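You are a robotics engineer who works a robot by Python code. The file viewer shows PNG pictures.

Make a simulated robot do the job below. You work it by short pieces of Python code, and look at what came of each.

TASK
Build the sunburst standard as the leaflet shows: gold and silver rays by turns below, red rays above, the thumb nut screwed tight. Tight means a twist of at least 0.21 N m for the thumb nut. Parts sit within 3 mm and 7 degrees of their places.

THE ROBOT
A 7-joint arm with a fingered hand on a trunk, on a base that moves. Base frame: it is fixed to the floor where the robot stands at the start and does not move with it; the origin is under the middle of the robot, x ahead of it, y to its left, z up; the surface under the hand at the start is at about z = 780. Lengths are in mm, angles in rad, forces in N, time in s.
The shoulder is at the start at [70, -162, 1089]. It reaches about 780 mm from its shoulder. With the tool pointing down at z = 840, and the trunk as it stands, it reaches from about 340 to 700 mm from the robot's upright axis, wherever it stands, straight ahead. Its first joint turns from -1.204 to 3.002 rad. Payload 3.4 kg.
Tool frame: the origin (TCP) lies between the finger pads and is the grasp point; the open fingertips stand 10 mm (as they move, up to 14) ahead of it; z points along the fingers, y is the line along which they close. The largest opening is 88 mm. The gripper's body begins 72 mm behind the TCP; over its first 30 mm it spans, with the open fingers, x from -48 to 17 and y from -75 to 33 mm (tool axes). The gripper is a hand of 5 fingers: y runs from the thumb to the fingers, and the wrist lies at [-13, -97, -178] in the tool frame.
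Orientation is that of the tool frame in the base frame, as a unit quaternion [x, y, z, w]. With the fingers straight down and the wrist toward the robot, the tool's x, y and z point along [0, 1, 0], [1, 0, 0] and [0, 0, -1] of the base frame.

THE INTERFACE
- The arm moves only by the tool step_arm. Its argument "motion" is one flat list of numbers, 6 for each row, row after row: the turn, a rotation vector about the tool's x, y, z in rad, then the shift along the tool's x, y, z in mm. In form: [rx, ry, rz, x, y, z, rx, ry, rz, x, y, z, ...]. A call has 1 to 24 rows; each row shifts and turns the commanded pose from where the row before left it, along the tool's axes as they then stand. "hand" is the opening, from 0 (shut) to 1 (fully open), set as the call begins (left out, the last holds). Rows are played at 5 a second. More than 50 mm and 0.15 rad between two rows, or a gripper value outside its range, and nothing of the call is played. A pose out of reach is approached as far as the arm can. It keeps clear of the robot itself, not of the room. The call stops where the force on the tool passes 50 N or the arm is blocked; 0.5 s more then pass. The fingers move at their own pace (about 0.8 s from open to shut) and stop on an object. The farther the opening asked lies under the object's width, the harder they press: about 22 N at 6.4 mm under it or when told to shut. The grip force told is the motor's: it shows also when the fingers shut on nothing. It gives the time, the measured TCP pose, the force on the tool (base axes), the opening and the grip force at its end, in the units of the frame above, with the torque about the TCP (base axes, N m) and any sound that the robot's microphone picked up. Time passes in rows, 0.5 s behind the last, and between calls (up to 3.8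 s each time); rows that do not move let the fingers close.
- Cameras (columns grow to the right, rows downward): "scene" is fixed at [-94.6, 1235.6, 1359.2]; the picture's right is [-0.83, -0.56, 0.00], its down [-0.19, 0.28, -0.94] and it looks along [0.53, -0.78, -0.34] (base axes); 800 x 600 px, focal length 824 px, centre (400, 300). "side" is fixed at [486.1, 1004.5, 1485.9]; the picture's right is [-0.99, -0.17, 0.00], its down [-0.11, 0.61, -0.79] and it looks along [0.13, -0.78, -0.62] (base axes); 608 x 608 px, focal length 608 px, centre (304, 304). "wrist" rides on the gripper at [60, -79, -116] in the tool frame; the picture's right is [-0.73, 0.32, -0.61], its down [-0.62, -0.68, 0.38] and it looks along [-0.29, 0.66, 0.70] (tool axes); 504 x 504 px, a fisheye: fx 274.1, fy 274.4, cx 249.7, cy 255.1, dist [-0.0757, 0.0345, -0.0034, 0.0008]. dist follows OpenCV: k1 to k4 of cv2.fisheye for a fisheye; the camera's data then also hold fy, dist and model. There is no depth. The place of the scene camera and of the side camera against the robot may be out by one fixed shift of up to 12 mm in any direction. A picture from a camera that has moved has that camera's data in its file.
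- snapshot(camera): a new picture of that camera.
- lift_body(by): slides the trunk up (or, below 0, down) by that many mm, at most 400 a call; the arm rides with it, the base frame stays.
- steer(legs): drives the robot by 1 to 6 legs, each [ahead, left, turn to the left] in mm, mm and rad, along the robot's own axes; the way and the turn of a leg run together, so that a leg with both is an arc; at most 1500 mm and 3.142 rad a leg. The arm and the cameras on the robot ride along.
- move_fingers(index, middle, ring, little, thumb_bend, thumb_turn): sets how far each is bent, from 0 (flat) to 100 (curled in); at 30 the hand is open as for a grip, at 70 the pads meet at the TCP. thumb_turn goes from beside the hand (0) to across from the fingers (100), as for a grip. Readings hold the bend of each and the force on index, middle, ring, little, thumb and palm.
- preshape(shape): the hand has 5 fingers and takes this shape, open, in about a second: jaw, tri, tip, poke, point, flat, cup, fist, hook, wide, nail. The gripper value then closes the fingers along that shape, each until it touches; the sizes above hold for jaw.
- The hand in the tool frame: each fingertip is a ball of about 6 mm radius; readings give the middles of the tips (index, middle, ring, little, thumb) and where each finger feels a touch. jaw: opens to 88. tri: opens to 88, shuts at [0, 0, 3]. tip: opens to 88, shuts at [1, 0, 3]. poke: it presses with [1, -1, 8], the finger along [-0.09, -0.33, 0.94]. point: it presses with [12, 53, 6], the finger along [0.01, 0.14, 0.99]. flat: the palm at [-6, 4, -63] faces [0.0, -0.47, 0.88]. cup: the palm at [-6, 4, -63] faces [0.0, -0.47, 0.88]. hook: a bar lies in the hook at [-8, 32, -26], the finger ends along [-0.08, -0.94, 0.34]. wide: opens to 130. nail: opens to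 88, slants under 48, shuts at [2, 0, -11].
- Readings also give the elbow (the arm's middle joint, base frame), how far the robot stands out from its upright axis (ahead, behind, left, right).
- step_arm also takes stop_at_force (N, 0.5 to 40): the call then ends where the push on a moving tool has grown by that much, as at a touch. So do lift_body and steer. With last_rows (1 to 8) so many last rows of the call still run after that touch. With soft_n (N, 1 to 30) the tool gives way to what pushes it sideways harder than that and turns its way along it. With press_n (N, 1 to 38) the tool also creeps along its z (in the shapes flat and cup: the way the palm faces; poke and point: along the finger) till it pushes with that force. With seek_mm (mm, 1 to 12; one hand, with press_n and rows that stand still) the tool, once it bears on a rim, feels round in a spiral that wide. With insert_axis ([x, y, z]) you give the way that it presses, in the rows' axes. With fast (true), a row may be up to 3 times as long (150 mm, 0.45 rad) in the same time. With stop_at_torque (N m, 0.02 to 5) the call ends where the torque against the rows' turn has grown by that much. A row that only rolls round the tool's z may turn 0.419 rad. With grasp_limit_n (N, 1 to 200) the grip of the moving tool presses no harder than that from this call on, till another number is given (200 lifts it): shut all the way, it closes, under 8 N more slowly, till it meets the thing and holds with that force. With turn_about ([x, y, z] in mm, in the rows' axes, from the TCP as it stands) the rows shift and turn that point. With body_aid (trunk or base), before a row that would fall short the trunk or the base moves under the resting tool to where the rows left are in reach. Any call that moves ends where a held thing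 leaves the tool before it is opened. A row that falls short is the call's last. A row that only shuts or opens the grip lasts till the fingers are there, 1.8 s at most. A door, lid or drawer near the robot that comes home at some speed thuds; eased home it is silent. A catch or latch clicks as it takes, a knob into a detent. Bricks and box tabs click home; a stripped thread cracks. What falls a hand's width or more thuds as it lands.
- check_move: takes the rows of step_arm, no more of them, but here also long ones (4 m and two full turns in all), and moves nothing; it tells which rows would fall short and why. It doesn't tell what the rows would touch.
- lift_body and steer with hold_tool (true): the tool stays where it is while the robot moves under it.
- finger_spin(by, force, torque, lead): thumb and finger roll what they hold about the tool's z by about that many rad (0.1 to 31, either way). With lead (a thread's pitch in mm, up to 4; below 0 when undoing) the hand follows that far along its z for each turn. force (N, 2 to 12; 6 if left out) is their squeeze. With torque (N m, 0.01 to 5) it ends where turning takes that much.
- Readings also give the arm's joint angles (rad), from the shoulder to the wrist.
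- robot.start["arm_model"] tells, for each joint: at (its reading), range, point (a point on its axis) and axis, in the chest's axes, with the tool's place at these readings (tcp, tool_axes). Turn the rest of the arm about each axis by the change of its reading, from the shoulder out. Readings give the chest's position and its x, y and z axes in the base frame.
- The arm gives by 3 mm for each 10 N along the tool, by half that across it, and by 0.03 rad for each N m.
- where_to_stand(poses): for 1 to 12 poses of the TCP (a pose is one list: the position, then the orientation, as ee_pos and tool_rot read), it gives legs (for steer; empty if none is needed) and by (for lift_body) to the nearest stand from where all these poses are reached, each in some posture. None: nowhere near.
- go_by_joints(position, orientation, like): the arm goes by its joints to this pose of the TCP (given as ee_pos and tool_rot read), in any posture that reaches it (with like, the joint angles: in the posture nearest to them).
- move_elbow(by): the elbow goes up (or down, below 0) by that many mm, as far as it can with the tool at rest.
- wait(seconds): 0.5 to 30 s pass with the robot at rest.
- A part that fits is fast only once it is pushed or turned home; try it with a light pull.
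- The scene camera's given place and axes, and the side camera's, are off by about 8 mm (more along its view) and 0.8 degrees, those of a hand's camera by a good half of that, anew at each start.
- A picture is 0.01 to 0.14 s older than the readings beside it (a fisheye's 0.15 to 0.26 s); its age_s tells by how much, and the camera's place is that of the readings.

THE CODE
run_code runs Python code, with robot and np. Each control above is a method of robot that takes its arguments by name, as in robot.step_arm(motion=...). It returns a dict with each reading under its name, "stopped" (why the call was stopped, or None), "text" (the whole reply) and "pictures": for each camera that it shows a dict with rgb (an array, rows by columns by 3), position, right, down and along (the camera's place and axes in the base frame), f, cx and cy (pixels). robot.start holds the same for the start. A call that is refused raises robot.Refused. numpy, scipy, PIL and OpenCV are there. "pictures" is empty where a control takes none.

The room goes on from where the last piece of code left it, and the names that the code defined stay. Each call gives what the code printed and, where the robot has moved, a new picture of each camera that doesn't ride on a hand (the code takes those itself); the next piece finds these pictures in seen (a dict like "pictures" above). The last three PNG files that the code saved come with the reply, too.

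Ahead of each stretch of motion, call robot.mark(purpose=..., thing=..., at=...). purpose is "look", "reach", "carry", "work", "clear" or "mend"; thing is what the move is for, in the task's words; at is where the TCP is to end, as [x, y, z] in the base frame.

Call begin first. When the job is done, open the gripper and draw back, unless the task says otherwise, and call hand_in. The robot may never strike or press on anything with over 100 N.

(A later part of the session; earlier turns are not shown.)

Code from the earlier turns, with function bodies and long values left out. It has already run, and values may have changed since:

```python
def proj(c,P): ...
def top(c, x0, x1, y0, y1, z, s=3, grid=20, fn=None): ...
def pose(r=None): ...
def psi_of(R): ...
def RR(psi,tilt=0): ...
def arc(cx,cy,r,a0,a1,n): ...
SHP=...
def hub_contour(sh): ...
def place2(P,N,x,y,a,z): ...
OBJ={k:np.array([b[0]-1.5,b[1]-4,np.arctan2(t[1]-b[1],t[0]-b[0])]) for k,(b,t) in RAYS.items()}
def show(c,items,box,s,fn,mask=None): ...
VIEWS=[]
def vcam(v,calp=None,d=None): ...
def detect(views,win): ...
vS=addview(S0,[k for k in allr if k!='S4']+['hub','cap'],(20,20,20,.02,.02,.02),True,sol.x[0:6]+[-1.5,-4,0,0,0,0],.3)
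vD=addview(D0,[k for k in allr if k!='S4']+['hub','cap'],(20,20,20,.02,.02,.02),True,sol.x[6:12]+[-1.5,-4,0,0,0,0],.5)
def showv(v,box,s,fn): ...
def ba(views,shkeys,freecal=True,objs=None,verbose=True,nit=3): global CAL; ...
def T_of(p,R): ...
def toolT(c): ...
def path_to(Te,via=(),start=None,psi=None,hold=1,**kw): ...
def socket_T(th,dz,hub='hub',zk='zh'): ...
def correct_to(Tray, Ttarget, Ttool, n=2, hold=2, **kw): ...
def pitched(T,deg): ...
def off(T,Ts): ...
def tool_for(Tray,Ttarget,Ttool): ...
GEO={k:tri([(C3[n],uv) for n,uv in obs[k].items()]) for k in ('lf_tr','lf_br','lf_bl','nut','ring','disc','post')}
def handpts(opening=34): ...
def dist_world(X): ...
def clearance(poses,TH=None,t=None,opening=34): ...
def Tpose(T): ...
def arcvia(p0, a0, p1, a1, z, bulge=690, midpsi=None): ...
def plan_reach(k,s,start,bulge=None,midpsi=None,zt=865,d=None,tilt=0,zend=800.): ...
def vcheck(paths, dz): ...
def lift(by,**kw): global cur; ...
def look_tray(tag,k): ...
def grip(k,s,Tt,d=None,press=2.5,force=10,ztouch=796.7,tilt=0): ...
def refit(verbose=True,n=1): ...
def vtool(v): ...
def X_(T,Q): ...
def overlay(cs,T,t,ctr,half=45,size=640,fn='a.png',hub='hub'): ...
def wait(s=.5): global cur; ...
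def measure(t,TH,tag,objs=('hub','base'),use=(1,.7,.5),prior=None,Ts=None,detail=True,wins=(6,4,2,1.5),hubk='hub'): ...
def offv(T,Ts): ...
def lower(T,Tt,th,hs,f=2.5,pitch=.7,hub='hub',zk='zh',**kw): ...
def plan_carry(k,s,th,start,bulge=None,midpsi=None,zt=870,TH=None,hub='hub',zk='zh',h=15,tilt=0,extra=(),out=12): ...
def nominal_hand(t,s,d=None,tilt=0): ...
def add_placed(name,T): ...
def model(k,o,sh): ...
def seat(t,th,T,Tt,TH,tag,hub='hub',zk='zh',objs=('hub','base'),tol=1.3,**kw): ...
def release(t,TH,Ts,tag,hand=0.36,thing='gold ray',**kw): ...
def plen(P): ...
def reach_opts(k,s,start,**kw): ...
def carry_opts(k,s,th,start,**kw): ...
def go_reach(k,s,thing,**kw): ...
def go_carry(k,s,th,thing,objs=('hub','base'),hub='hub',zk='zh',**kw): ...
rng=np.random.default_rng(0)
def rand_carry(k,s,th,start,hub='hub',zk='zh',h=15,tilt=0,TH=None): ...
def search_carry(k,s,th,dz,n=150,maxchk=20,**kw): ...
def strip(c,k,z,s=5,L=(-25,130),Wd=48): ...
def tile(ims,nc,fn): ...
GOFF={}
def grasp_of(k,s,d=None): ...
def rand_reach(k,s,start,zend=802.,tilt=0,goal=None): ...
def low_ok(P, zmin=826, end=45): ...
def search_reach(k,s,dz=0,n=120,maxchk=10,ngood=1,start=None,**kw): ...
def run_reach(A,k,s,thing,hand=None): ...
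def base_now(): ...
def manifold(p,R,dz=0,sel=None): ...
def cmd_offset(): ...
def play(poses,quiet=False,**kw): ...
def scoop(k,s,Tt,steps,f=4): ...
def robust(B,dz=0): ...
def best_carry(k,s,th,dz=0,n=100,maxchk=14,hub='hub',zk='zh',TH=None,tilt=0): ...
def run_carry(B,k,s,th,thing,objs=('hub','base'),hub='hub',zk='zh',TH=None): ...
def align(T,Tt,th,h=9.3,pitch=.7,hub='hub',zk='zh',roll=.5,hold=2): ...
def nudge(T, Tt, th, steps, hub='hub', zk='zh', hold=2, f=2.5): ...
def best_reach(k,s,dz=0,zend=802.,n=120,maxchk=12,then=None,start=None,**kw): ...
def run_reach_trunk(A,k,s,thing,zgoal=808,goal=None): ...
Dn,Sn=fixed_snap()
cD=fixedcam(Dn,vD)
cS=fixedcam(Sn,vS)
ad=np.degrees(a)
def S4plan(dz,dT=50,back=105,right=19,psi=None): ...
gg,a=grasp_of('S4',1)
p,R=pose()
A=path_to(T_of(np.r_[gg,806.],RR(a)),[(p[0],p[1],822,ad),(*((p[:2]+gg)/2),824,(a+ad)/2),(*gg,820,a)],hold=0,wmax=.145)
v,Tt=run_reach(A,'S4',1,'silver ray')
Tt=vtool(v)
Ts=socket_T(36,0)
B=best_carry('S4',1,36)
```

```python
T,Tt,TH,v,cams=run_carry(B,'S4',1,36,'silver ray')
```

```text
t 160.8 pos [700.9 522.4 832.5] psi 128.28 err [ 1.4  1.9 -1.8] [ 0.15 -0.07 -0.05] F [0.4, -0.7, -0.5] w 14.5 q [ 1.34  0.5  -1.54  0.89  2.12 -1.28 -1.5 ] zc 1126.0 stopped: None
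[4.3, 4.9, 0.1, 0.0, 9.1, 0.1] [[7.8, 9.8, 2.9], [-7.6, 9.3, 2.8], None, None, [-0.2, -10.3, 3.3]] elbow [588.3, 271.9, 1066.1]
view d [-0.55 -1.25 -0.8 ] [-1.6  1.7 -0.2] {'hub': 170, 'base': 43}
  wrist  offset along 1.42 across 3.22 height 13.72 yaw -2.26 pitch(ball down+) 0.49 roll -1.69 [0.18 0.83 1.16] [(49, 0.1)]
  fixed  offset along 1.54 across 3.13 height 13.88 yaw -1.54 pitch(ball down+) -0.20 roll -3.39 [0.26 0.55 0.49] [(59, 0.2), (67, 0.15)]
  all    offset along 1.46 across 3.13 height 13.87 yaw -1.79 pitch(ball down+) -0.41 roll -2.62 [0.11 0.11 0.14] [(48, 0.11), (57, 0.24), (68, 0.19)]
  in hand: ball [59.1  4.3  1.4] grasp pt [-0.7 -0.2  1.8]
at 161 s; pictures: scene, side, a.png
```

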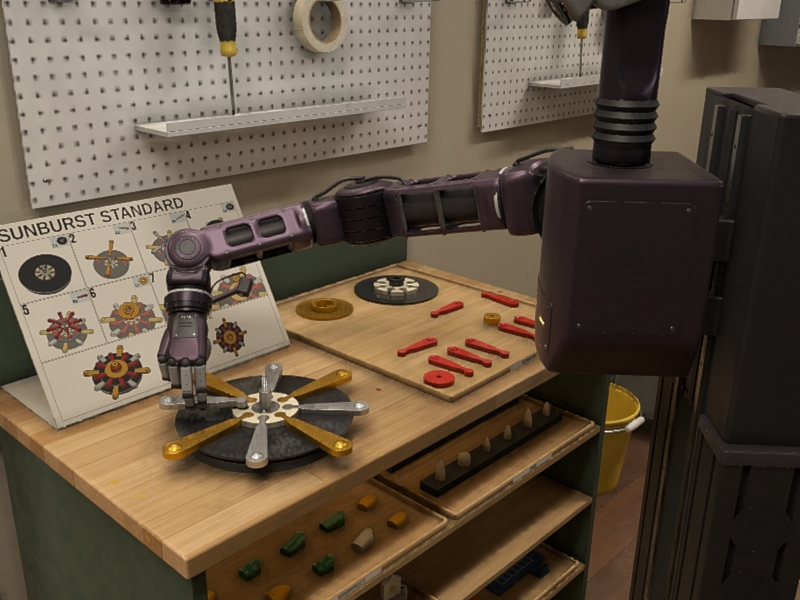

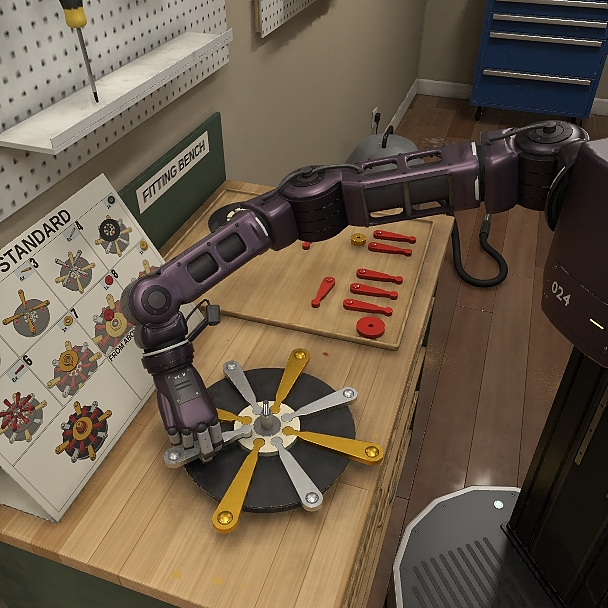

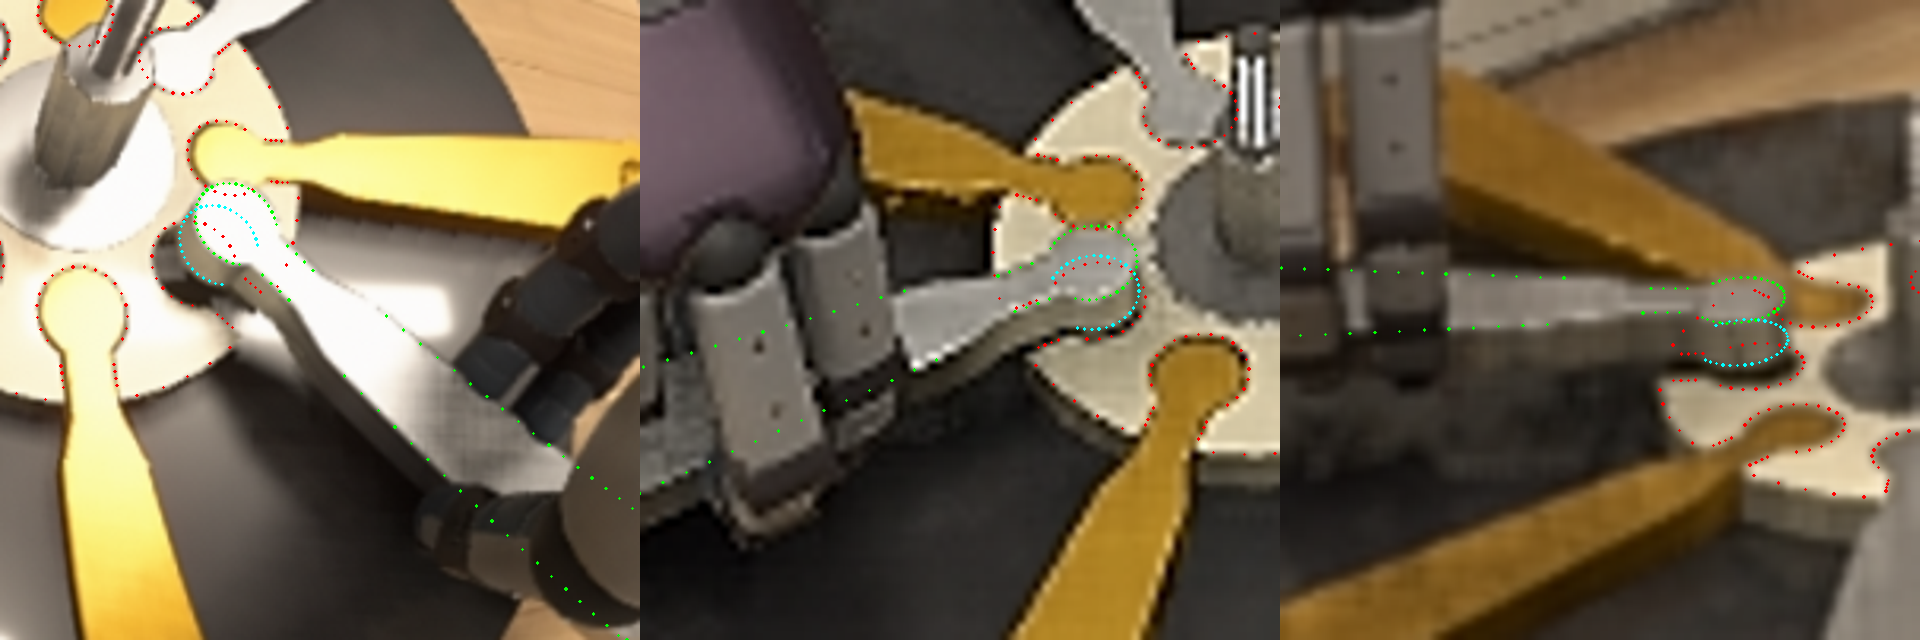

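```python
T,Tt,TH,ok=seat('S',36,T,Tt,TH,'S4'); print(ok)
```

```text
t 161.8 pos [699.2 520.4 829.9] psi 130.26 err [-1.3 -0.1  0.8] [-0.01  0.15  0.17] F [0.4, -0.7, -0.5] w 14.5 q [ 1.33  0.51 -1.52  0.88  2.13 -1.29 -1.55] zc 1126.0 stopped: None
view d [ 0.46 -1.17 -1.26] [-0.6  1.1 -0.7] {'hub': 171, 'base': 41}
  wrist  offset along -0.10 across 0.45 height 9.46 yaw -0.03 pitch(ball down+) 1.00 roll 0.29 [0.18 0.89 1.29] [(48, 0.17)]
  fixed  offset along -0.14 across -0.29 height 10.05 yaw 0.23 pitch(ball down+) 0.71 roll -3.74 [0.26 0.55 0.52] [(58, 0.19), (68, 0.25)]
  all    offset along -0.02 across -0.02 height 10.13 yaw 0.07 pitch(ball down+) 0.52 roll -1.36 [0.11 0.12 0.15] [(48, 0.15), (58, 0.15), (67, 0.27)]
  in hand: ball [59.1  4.1  1.1] grasp pt [-0.7 -0.4  1.6]
t 163.4 pos [699.5 519.2 820. ] psi 130.26 err [ 0.3 -1.2  0. ] [-0.17  0.07  0.06] F [0.1, -0.4, -1.2] w 14.5 q [ 1.34  0.51 -1.58  0.88  2.18 -1.25 -1.58] zc 1121.4 stopped: None
[4.3, 4.8, 0.0, 0.0, 9.2, 0.0] [[6.7, 8.8, 3.1], [-7.8, 10.3, 3.3], None, None, [0.4, -11.0, 2.8]]
view d [ 0.09 -0.17 -0.6 ] [ 0.7  0.4 -0.5] {'hub': 173, 'base': 40}
  wrist  offset along -0.13 across 0.43 height -0.18 yaw -0.32 pitch(ball down+) 1.66 roll -0.79 [0.17 0.86 1.18] [(49, 0.08)]
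  fixed  offset along -0.20 across -1.11 height -0.47 yaw 0.80 pitch(ball down+) 1.18 roll -2.19 [0.35 0.63 0.66] [(58, 0.12), (46, 0.11)]
  all    offset along -0.06 across -0.07 height 0.55 yaw 0.20 pitch(ball down+) 0.58 roll -1.86 [0.11 0.13 0.17] [(49, 0.09), (60, 0.16), (50, 0.29)]
  in hand: ball [59.1  4.1  1. ] grasp pt [-0.7 -0.3  2. ]
True
at 163 s; pictures: scene, side, a.png
```

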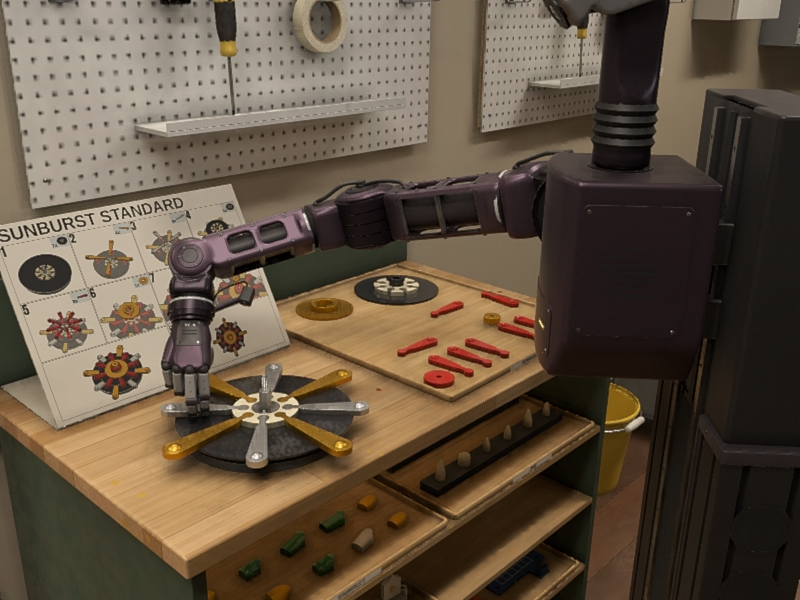

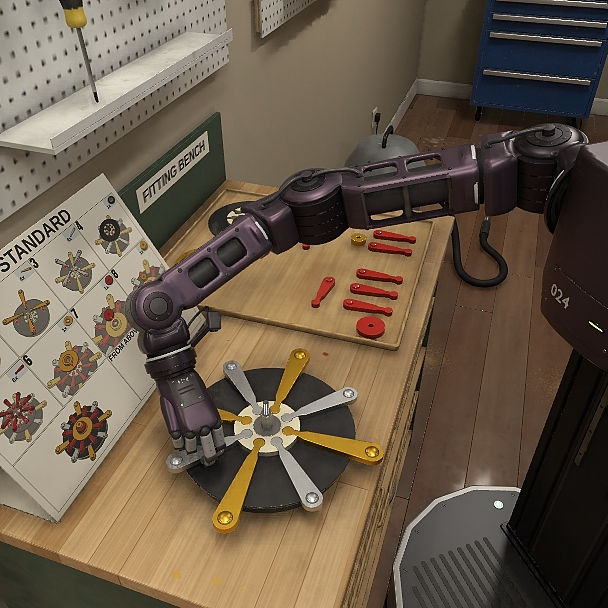

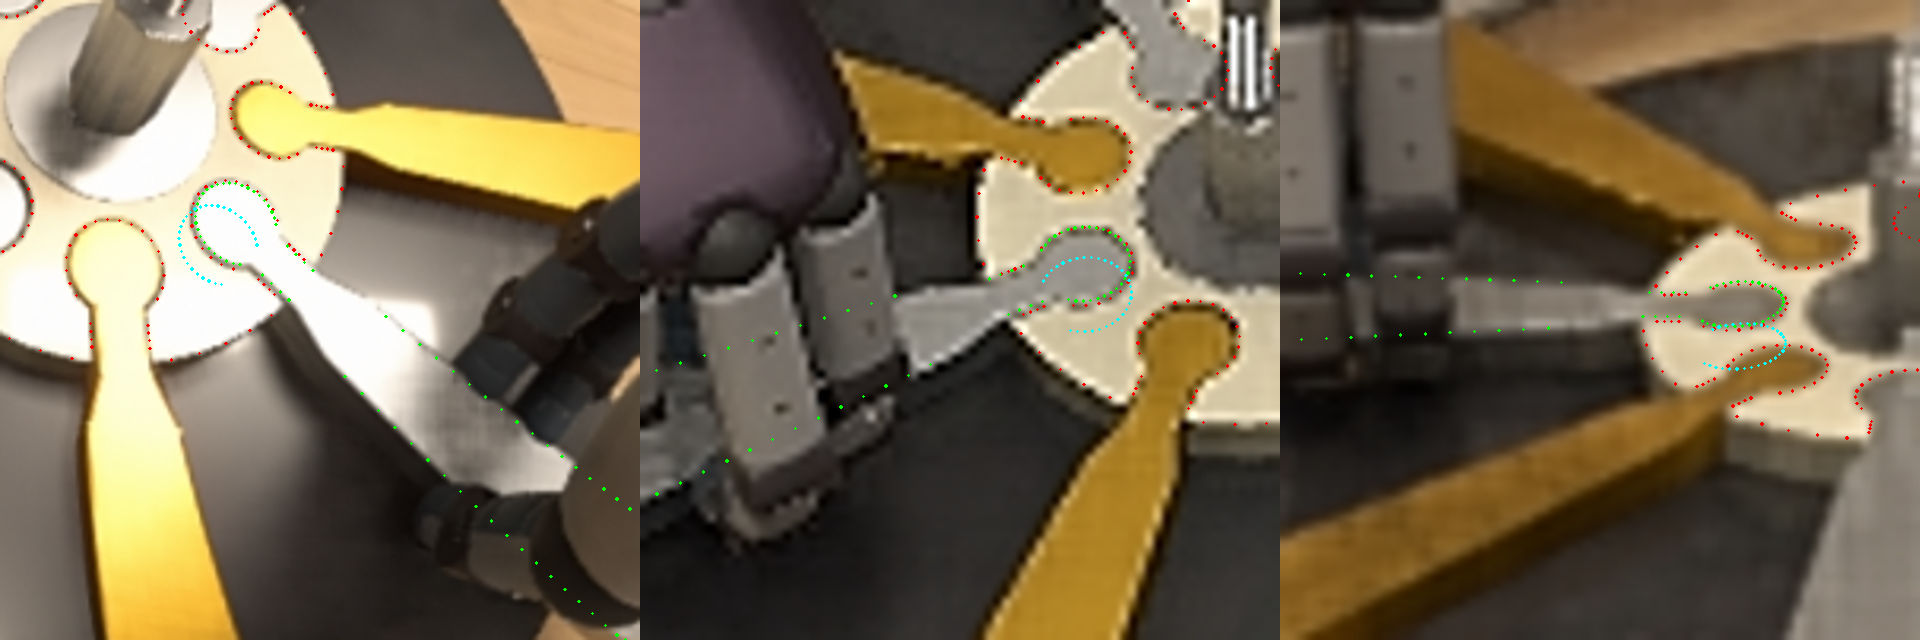

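```python
T,Tt,TH,v,cams=release('S',TH,Ts,'S4rel',hand=0.47,thing='silver ray'); add_placed('pS36',T)
dc=np.array(GEO['disc'][0])
L=[]
for i,v in enumerate(VIEWS):
    c=vcam(v); d=dc-c['position']; u=proj(c,dc)
    if c.get('model') and (d@np.array(c['along']))>0 and np.hypot(*(u-252))<235 and not v['mask'][int(u[1]),int(u[0])]: L.append((round(np.linalg.norm(d)),i,c.get('tag'),c['position'].round(),u.round()))
L.sort(key=lambda x:x[0]); print(L[:10])
tile([top(vcam(VIEWS[l[1]]),dc[0]-100,dc[0]+100,dc[1]-100,dc[1]+100,798,s=3.2) for l in L[:4]]+[top(cD,dc[0]-100,dc[0]+100,dc[1]-100,dc[1]+100,798,s=3.2),top(cS,dc[0]-100,dc[0]+100,dc[1]-100,dc[1]+100,798,s=3.2)],3,'b.png')
```

```text
t 165.1 [699.5, 519.2, 820.2] F [0.1, 0.9, 0.5] M [-0.02, 0.02, -0.01] w 41.4 grip 0.1 [0.0, 0.0, 0.0, 0.0, 0.1, 0.0] tips [[6.7, 26.5, 4.4], [-7.3, 26.4, 3.2], [-0.6, -28.0, 2.6]] touch None None {'mean force': [-0.21, 0.05, 0.0]}
view d [-0.02 -0.05 -1.24] [ 0.7  0.8 -0.6] {'hub': 174, 'base': 41}
  wrist  offset along -0.08 across 0.76 height -1.57 yaw -0.96 pitch(ball down+) 2.14 roll -0.36 [0.18 0.78 1.09] [(61, 0.09)]
  fixed  offset along -0.17 across -1.37 height -0.46 yaw 1.14 pitch(ball down+) 0.22 roll -2.74 [0.31 0.61 0.65] [(60, 0.14), (49, 0.12)]
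  all    offset along 0.09 across -0.62 height 0.33 yaw 0.75 pitch(ball down+) -0.28 roll -1.01 [0.1  0.12 0.16] [(61, 0.18), (59, 0.16), (51, 0.19)]
  in hand: ball [59.   3.4  0.8] grasp pt [-0.8 -0.4  2.7]
[(226, 47, 'atS2', array([590., -73., 926.]), array([268., 165.])), (236, 27, 'atG2', array([720.,  86., 921.]), array([144.,  64.])), (302, 13, 'atG3', array([513., -31., 922.]), array([322., 164.])), (555, 2, 'start', array([ 359.,  -70., 1172.]), array([226., 192.]))]
at 165 s; pictures: scene, side, a.png, b.png
```

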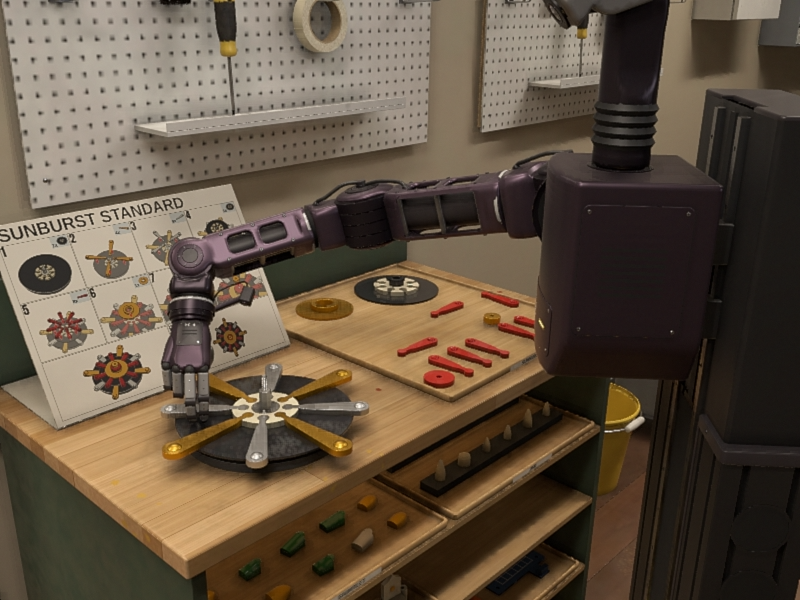

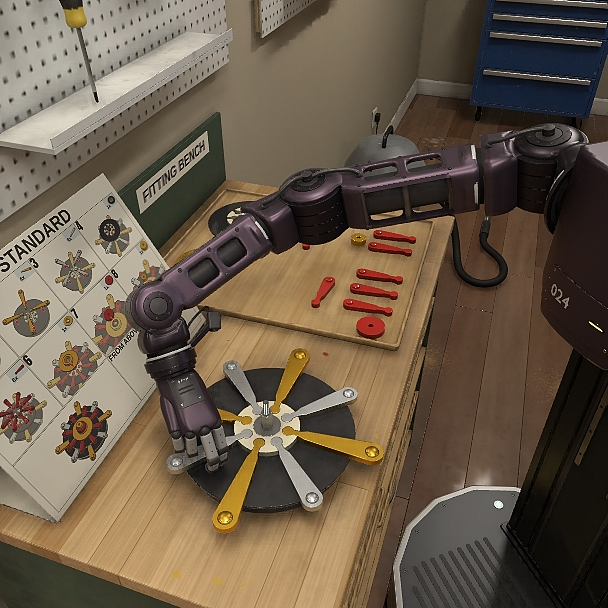

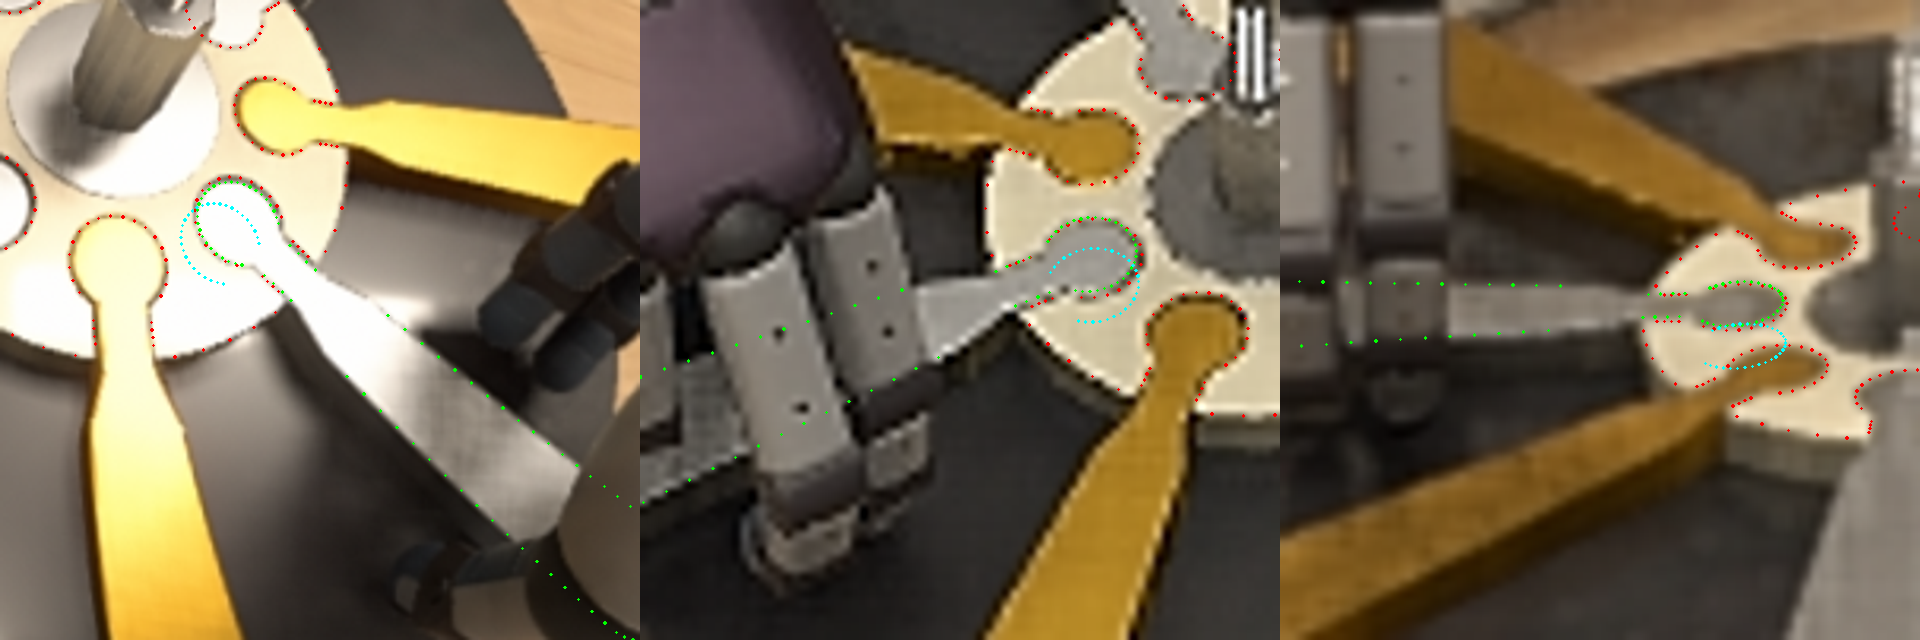

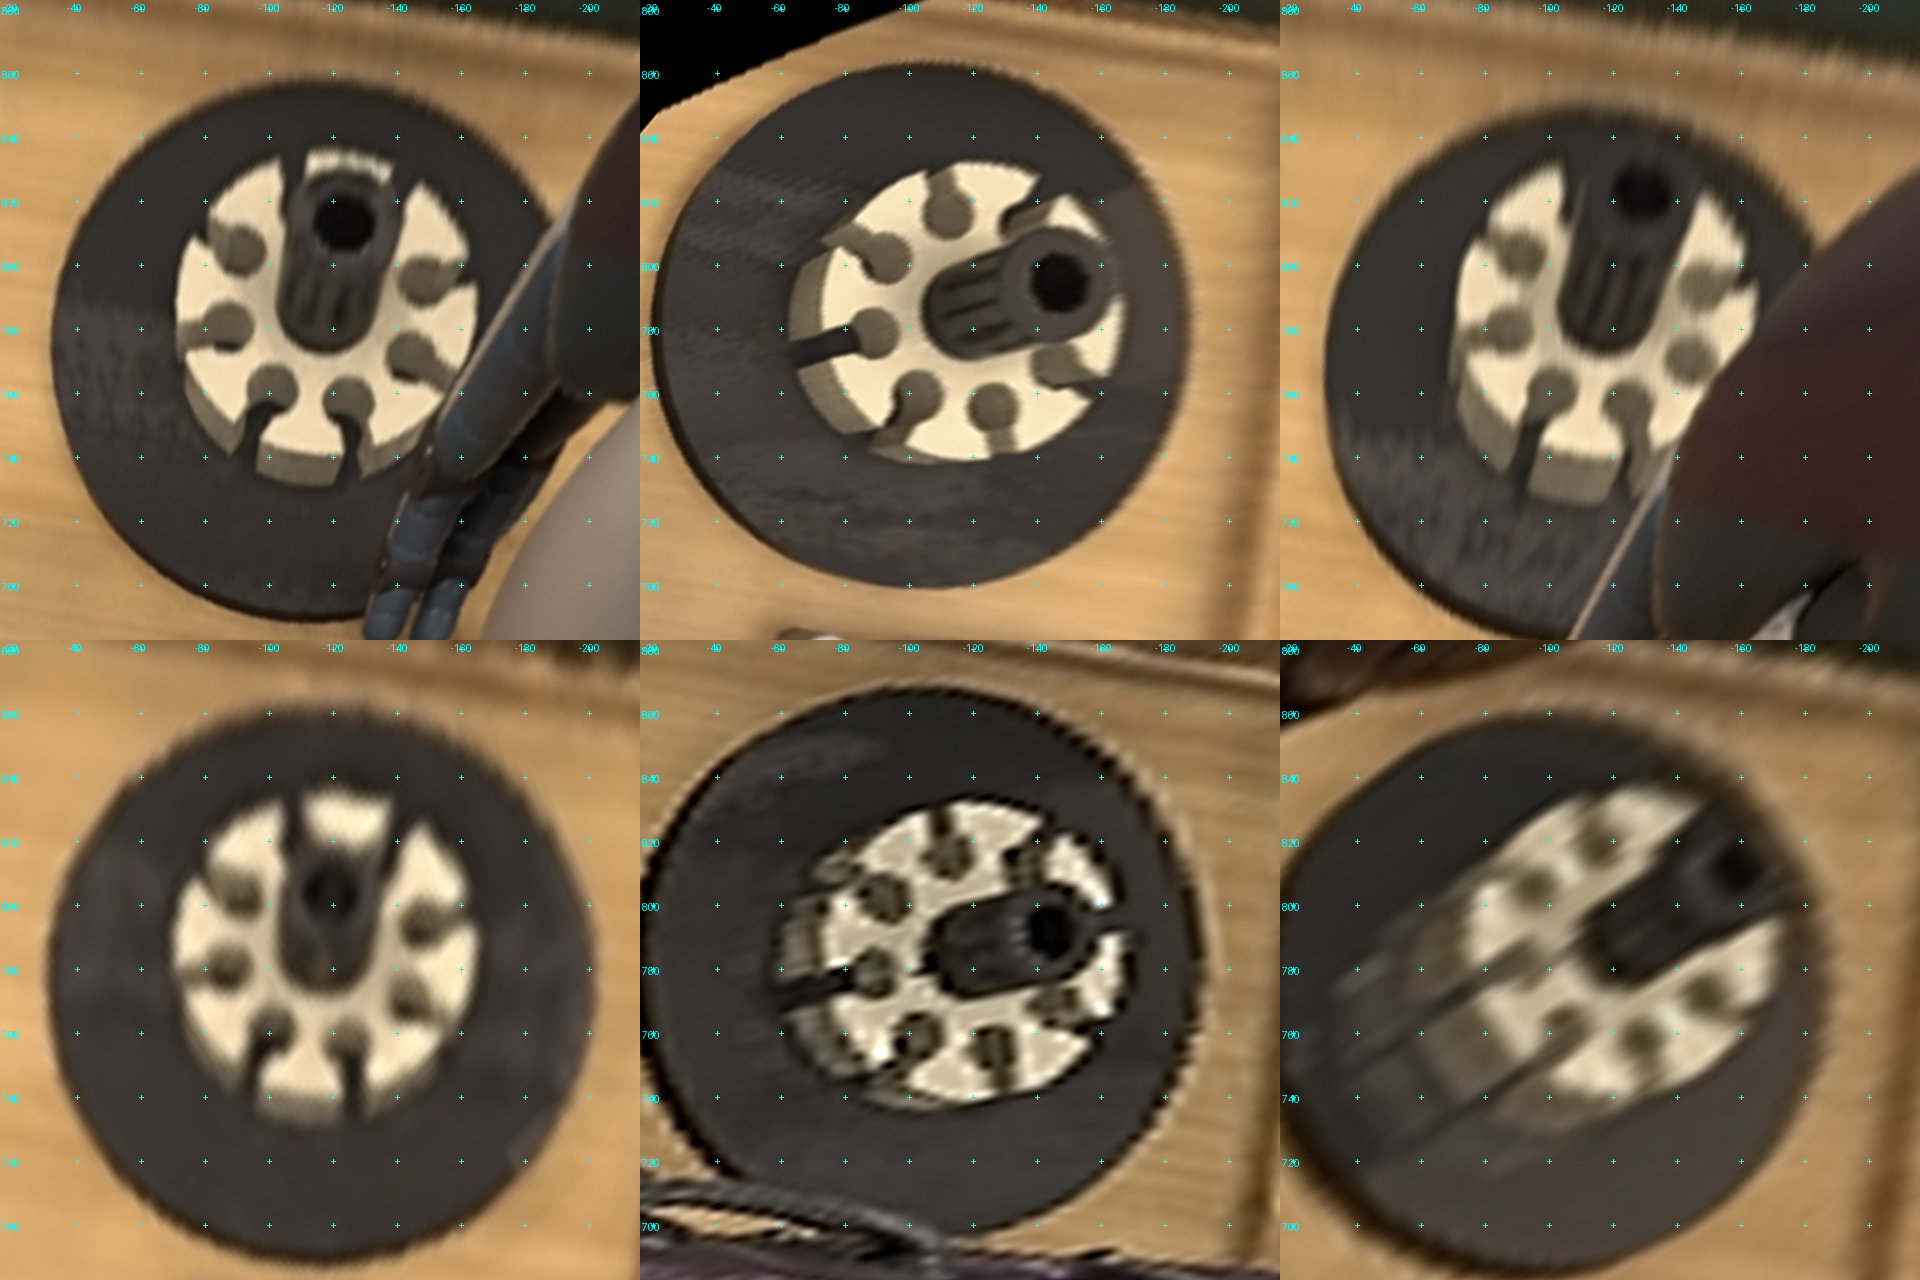

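```python
_model3=model
def model(k,o,sh):
    if k in('hub2t','hub2'): return (*place2(*hub_contour(sh),*o,sh['zh2t' if k=='hub2t' else 'zh2']),'H')
    if k in('plate2t','plate2'): return (*place2(*arc(0,0,sh['Rp'],0,357,120),*o,sh['zp2t' if k=='plate2t' else 'zp2']),'K')
    return _model3(k,o,sh)
SHP.update(zh2t=800.,Rp=82.,zp2t=790.5,zh2=829.,zp2=821.)
OBJ['hub2t']=np.array([783.,-116.,np.radians(13.5)]); OBJ['plate2t']=OBJ['hub2t'].copy()
dv=[]
for i in (47,27,13,2):
    v0=VIEWS[i]; v=dict(v0); v['objs']=['hub2t','plate2t']+list(v0['objs']); v['d']=v0['d'].copy(); dv.append(v)
for v0 in (vD,vS):
    v=dict(v0); v['objs']=['hub2t','plate2t']; v['d']=v0['d'].copy(); v['c']=dict(v0['c']); v['c']['rgb']=(Dn if v0 is vD else Sn)['rgb']; dv.append(v)
print([ (v['c'].get('tag'),v['prior'],v['wt']) for v in dv])
def ba_obj(views,objs,shkeys,nit=3):
    # objects and sizes only; the cameras stay
    from scipy.optimize import least_squares
    cs=[vcam(v) for v in views]
    def f(x):
        sh=dict(SHP); sh.update(zip(shkeys,x[:len(shkeys)])); r=[]
        for j,k in enumerate(objs):
            P=model(k,x[len(shkeys)+3*j:][:3],sh)[0]
            for v,c in zip(views,cs):
                if k in v['m']: e,n,w=v['m'][k]; m=w>0; r.append(((proj(c,P[m])-e[m])*n[m]).sum(1)*w[m]*np.sqrt(v['wt']))
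        return np.r_[np.concatenate(r),(x-x0)*.02]
    x0=np.r_[[SHP[k] for k in shkeys],np.ravel([OBJ[k] for k in objs])]
    s=least_squares(f,x0,loss='cauchy',f_scale=.5); x=s.x; SHP.update(zip(shkeys,map(float,x[:len(shkeys)])))
    for j,k in enumerate(objs): OBJ[k]=x[len(shkeys)+3*j:][:3].copy()
    return np.median(np.abs(s.fun))
for win in (4,3,2,1.5):
    detect(dv,win); m=ba_obj(dv,['hub2t','plate2t'],['zh2t','Rp','zp2t'])
    print(win,round(m,2),OBJ['hub2t'][:2].round(2),np.degrees(OBJ['hub2t'][2]).round(2),OBJ['plate2t'][:2].round(2),[round(SHP[k],2) for k in('zh2t','Rp','zp2t')])
def showbox(c,ctr,half,items,size=640,mask=None):
    u=proj(c,ctr); h=int(half*c['f']/np.linalg.norm(ctr-c['position'])); cx,cy=u.astype(int)
    return show(c,[(proj(c,P),col) for P,col in items],np.array([cx-h,cy-h,cx+h,cy+h]),size/(2*h),None,mask)
def circ(x,y,z,r,n=40,a0=0): a=a0+np.arange(n)*2*np.pi/n; return np.c_[x+r*np.cos(a),y+r*np.sin(a),np.full(n,float(z))]
x,y,a=OBJ['hub2t']
it=[(model('hub2t',OBJ['hub2t'],SHP)[0],(255,0,0)),(model('plate2t',OBJ['plate2t'],SHP)[0],(0,255,0)),(circ(x,y,SHP['zh2t']+17,16),(0,255,255)),(circ(x,y,SHP['zh2t']+17,8.7,8,a),(255,255,0))]
tile([showbox(vcam(v),np.array([x,y,802.]),60,it) for v in dv],3,'a.png')
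```

```text
[('atS2', array([0.8  , 0.8  , 1.2  , 0.002, 0.002, 0.002]), 1.0), ('atG2', array([0.8  , 0.8  , 1.2  , 0.002, 0.002, 0.002]), 1.0), ('atG3', array([0.8  , 0.8  , 1.2  , 0.002, 0.002, 0.002]), 1.0), ('start', array([10.    , 10.    ,  0.5   ,  0.0015,  0.0015,  0.02  ]), 1.0), ('D', array([20.  , 20.  , 20.  ,  0.02,  0.02,  0.02]), 0.5), ('S', array([20.  , 20.  , 20.  ,  0.02,  0.02,  0.02]), 0.3)]
4 0.22 [ 785.12 -117.18] 13.05 [ 785.27 -117.45] [799.38, 88.01, 790.31]
3 0.2 [ 785.12 -117.2 ] 13.04 [ 785.12 -117.23] [799.37, 87.94, 790.5]
2 0.19 [ 785.13 -117.19] 13.05 [ 785.12 -117.22] [799.37, 88.01, 790.52]
1.5 0.19 [ 785.13 -117.19] 13.05 [ 785.13 -117.25] [799.37, 88.21, 790.49]
at 165 s; pictures: a.png
```

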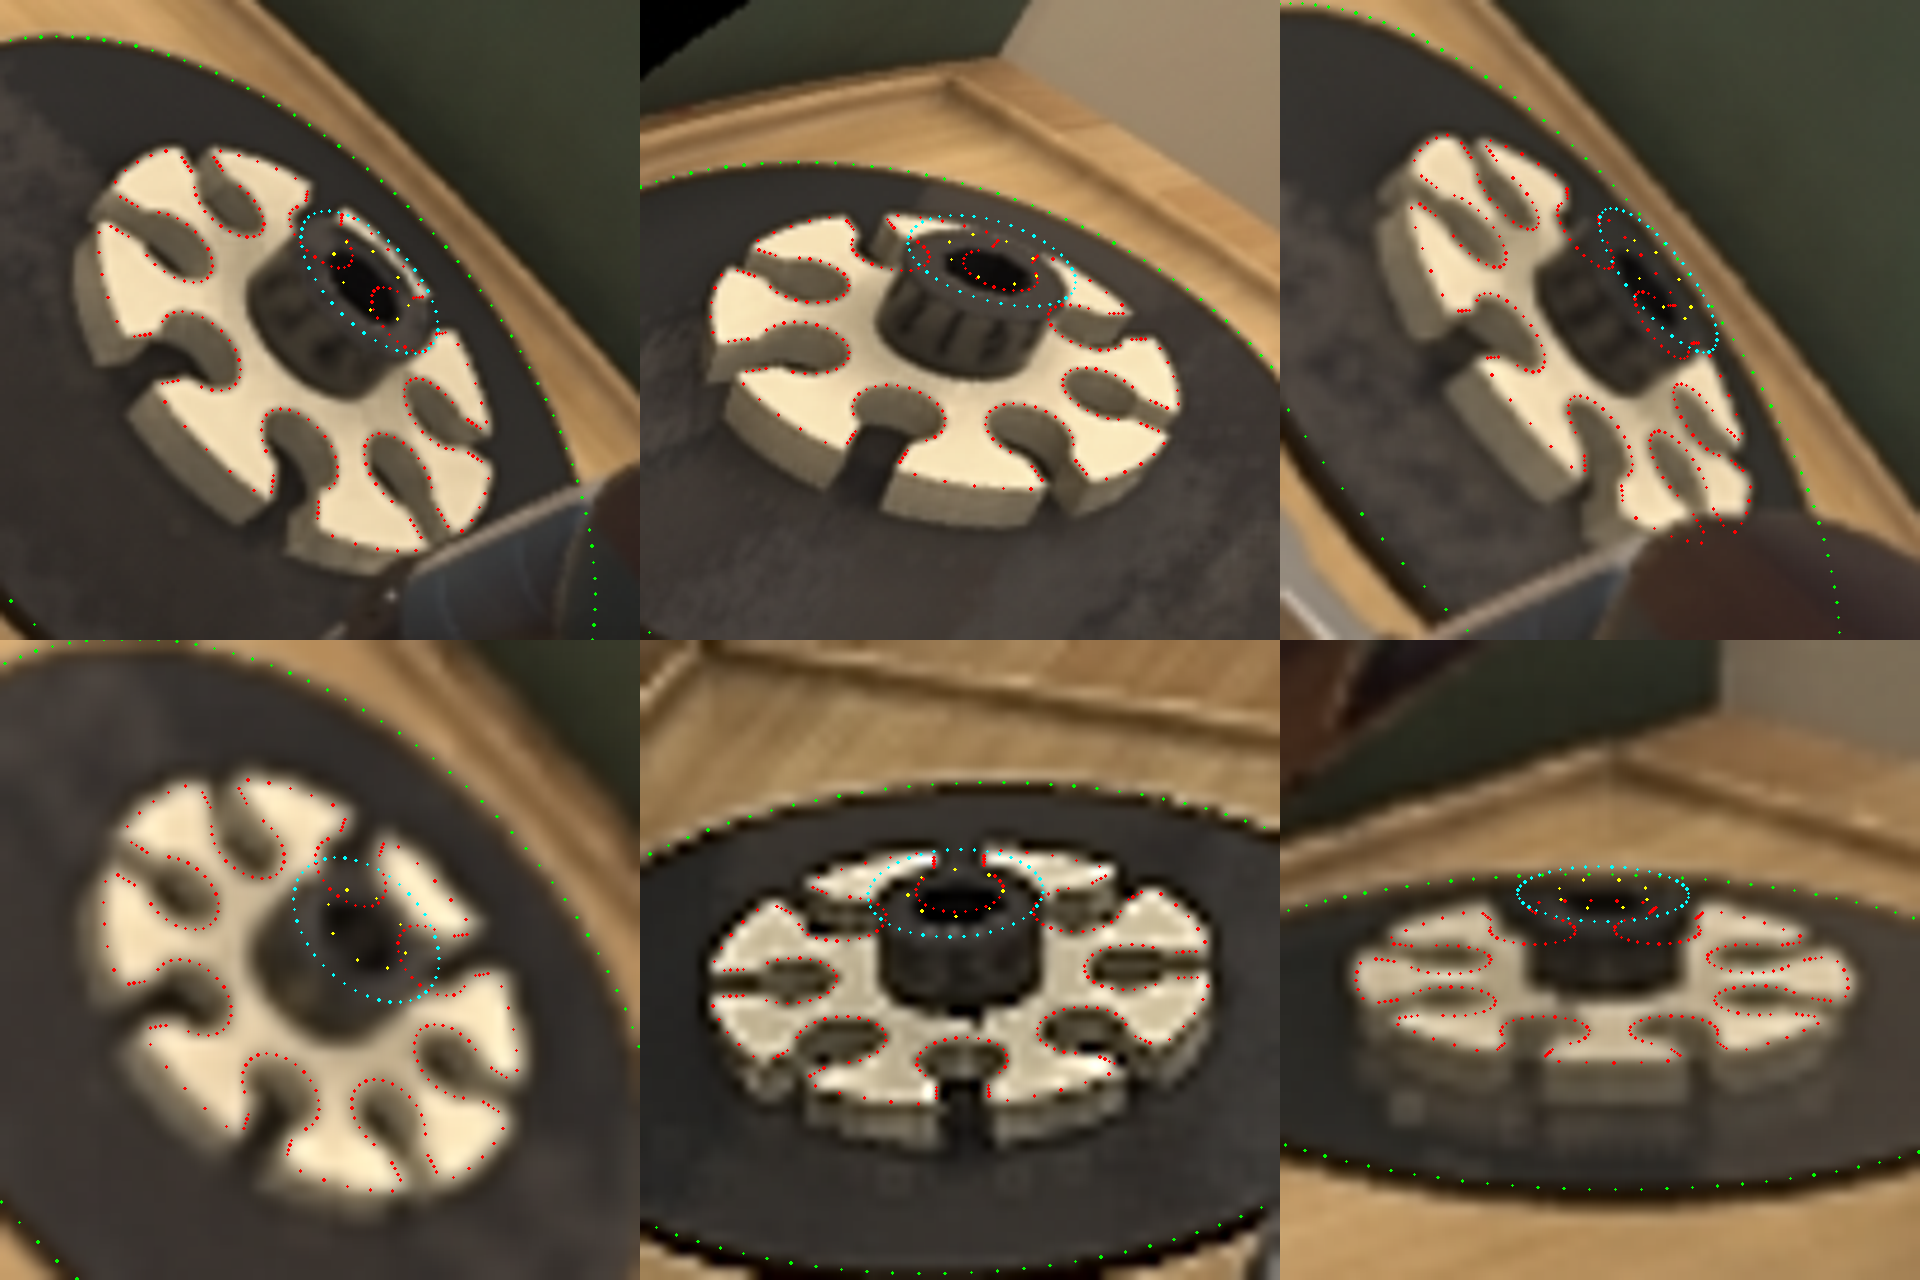

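```python
hx,hy,ha=OBJ['hub']
L=[(i,v['c'].get('tag')) for i,v in enumerate(VIEWS) if 'hub' in v['objs'] and v['c'].get('model')]
print(L)
sel=[i for i,t in L if t and t.endswith('rel')][-8:]
print(sel)
it=[(circ(hx,hy,SHP['zh'],8.3,8,ha),(255,0,0)),(circ(hx,hy,845,8.3,8,ha),(0,255,0)),(circ(hx,hy,864,4,16),(0,255,255))]
tile([showbox(vcam(VIEWS[i]),np.array([hx,hy,842.]),30,it,480) for i in sel],4,'a.png')
```

```text
[(3, 'stand'), (4, 'overG1'), (5, 'atG1'), (6, 'liftG1'), (7, 'touchG1'), (8, 'gripG1'), (9, 'hoverG1'), (10, 'hoverG1b'), (11, 'downG1'), (12, 'relG1'), (14, 'hoverG3'), (15, 'hoverG3b'), (16, 'hoverG3c'), (17, 'hoverG3d'), (18, 'hoverG3e'), (19, 'hoverG3f'), (20, 'downG3'), (21, 'relG3'), (23, 'hoverG4'), (24, 'G4b'), (25, 'G4dn'), (26, 'relG4'), (28, 'hoverG2'), (29, 'G2b'), (30, 'G2cb'), (31, 'G2cdn'), (32, 'relG2'), (35, 'hoverS3'), (36, 'S3b'), (37, 'S3dn'), (38, 'S3c'), (39, 'S3d'), (40, 'S3e'), (41, 'relS3'), (43, 'hoverS1'), (44, 'S1b'), (45, 'S1dn'), (46, 'relS1'), (48, 'hoverS2'), (49, 'S2b'), (50, 'S2dn'), (51, 'relS2'), (55, 'hoverS4'), (56, 'S4b'), (57, 'S4dn'), (58, 'S4rel')]
[58]
at 165 s; pictures: a.png
```

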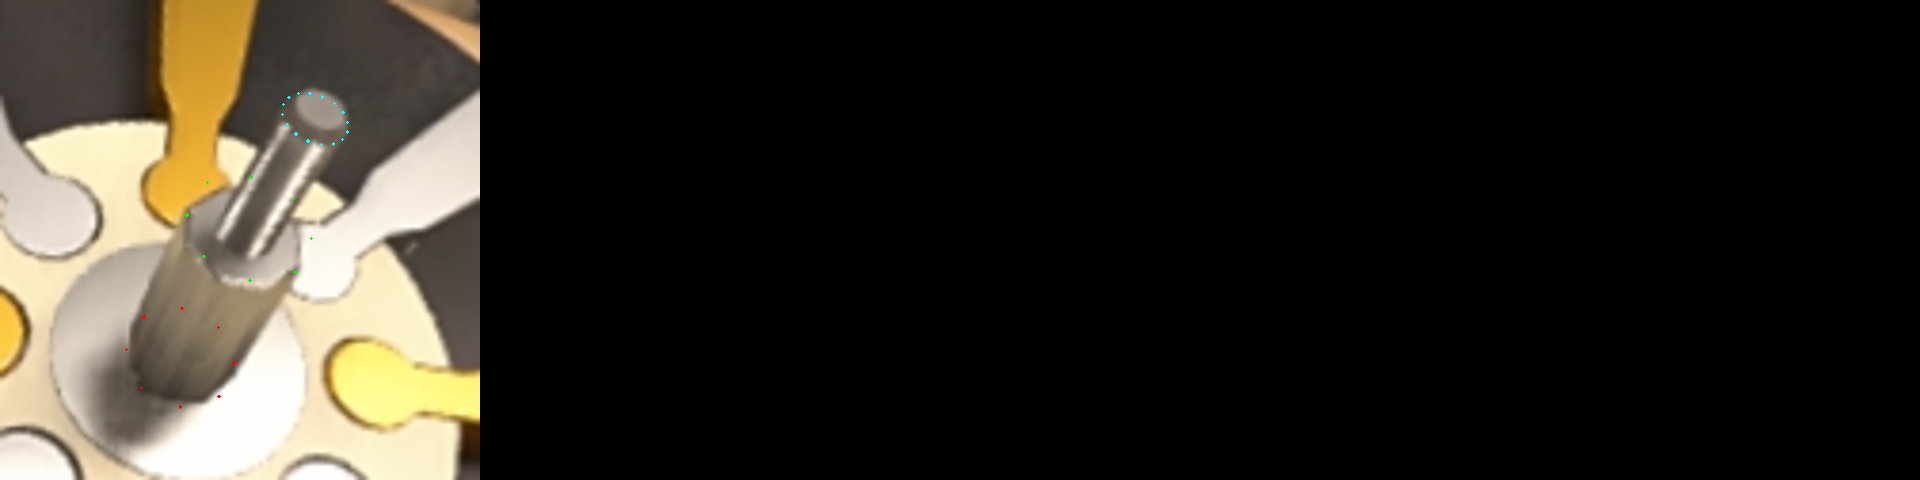

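```python
sel=[12,21,26,32,41,46,51,58]
def octa(x,y,z,r,a0):
    V=circ(x,y,z,r,8,a0); return np.vstack([V+(np.roll(V,-1,0)-V)*f for f in (0,.25,.5,.75)])
it=[(octa(hx,hy,SHP['zh']+.3,7.9,ha+np.pi/8),(255,0,0)),(octa(hx,hy,843,7.9,ha+np.pi/8),(0,255,0)),(circ(hx,hy,864.7,2.8,16),(0,255,255))]
tile([showbox(vcam(VIEWS[i]),np.array([hx,hy,842.]),28,it,480) for i in sel],4,'a.png')
```

```text
at 165 s; pictures: a.png
```

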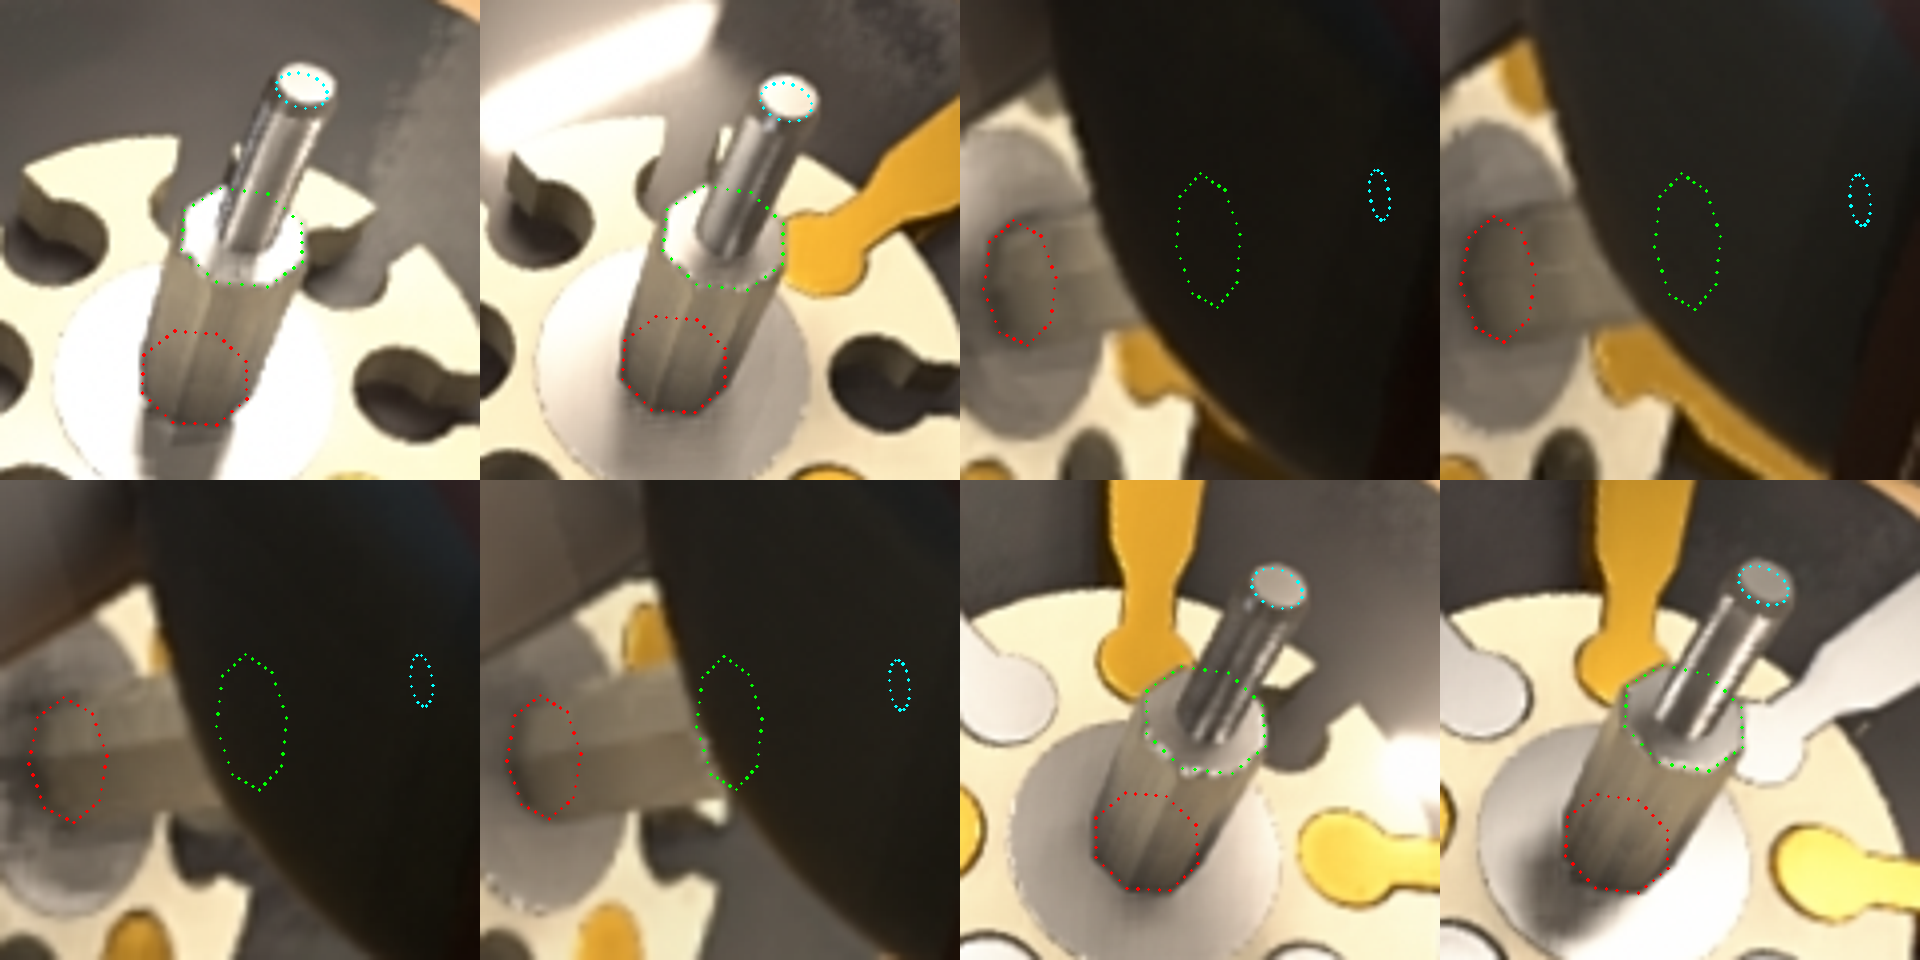

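```python
dx,dy,da=OBJ['hub2t']; GEO['disc']=(np.array([dx,dy,815.4]),None)
DISC_IN_TRAY=False
p,R=pose()
def disc_reach(psi,i,zend=826.):
    via=[(p[0],p[1],rng.uniform(875,900),130),(rng.uniform(660,740),rng.uniform(250,380),rng.uniform(865,895),130+(psi-130)*rng.uniform(.2,.6)),(rng.uniform(720,790),rng.uniform(-30,60),rng.uniform(860,880),130+(psi-130)*rng.uniform(.75,1)),(dx,dy,rng.uniform(860,875),psi)]
    return path_to(T_of([dx,dy,zend],RR(psi)),via,psi=psi,hold=0),via
def disc_carry(psi,turn,start,zh=903.):
    p0=start[0]; via=[(p0[0],p0[1],875,psi),(rng.uniform(690,730),rng.uniform(80,200),rng.uniform(885,905),psi+turn*.5),(hx+15,hy-60,zh+8,psi+turn)]
    return path_to(T_of([hx,hy,zh],RR(psi+turn)),via,start,psi=psi+turn,hold=2),via
for psi in (-30,-15,0,15,30):
    best=None
    for i in range(12):
        A,via=disc_reach(psi,i); cl=clearance([pose()]+A)
        if min(cl.values())<16: continue
        c_=robust(A+[(A[-1][0]-[0,0,16],A[-1][1])])
        if not c_: best=A; break
    print(psi,len(A),cl,c_)
    if best:
        st=(np.array([dx,dy,811.]),RR(psi))
        for turn in (0,45):
            B,via=disc_carry(psi,turn,st); print('   turn',turn,len(B),vcheck([A,B+[(B[-1][0]-[0,0,63],B[-1][1])]],0))
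```

```text
-30 25 {'post': 40, 'leaflet': 82, 'wall': 63} 
   turn 0 19 row 17, 21, 22, 23, 24 (row 17: joint 6 at its end (1 is at the shoulder); short by 38.0 mm and 0.0 rad; another posture of the arm reaches the last p
   turn 45 19 
-15 24 {'post': 46, 'leaflet': 66, 'wall': 62} 
   turn 0 19 
   turn 45 19 
0 21 {'post': 56, 'leaflet': 59, 'wall': 62} 
   turn 0 19 
   turn 45 19 
15 21 {'post': 52, 'leaflet': 64, 'wall': 58} +0 (row 20: joint 5 at its end (1 is at the shoulder); short by
30 20 {'post': 36, 'leaflet': 82, 'wall': 53} +0 (row 17: the arm is stretched; short by 21.0 mm and 0.052 ra
at 165 s; pictures: scene, side
```

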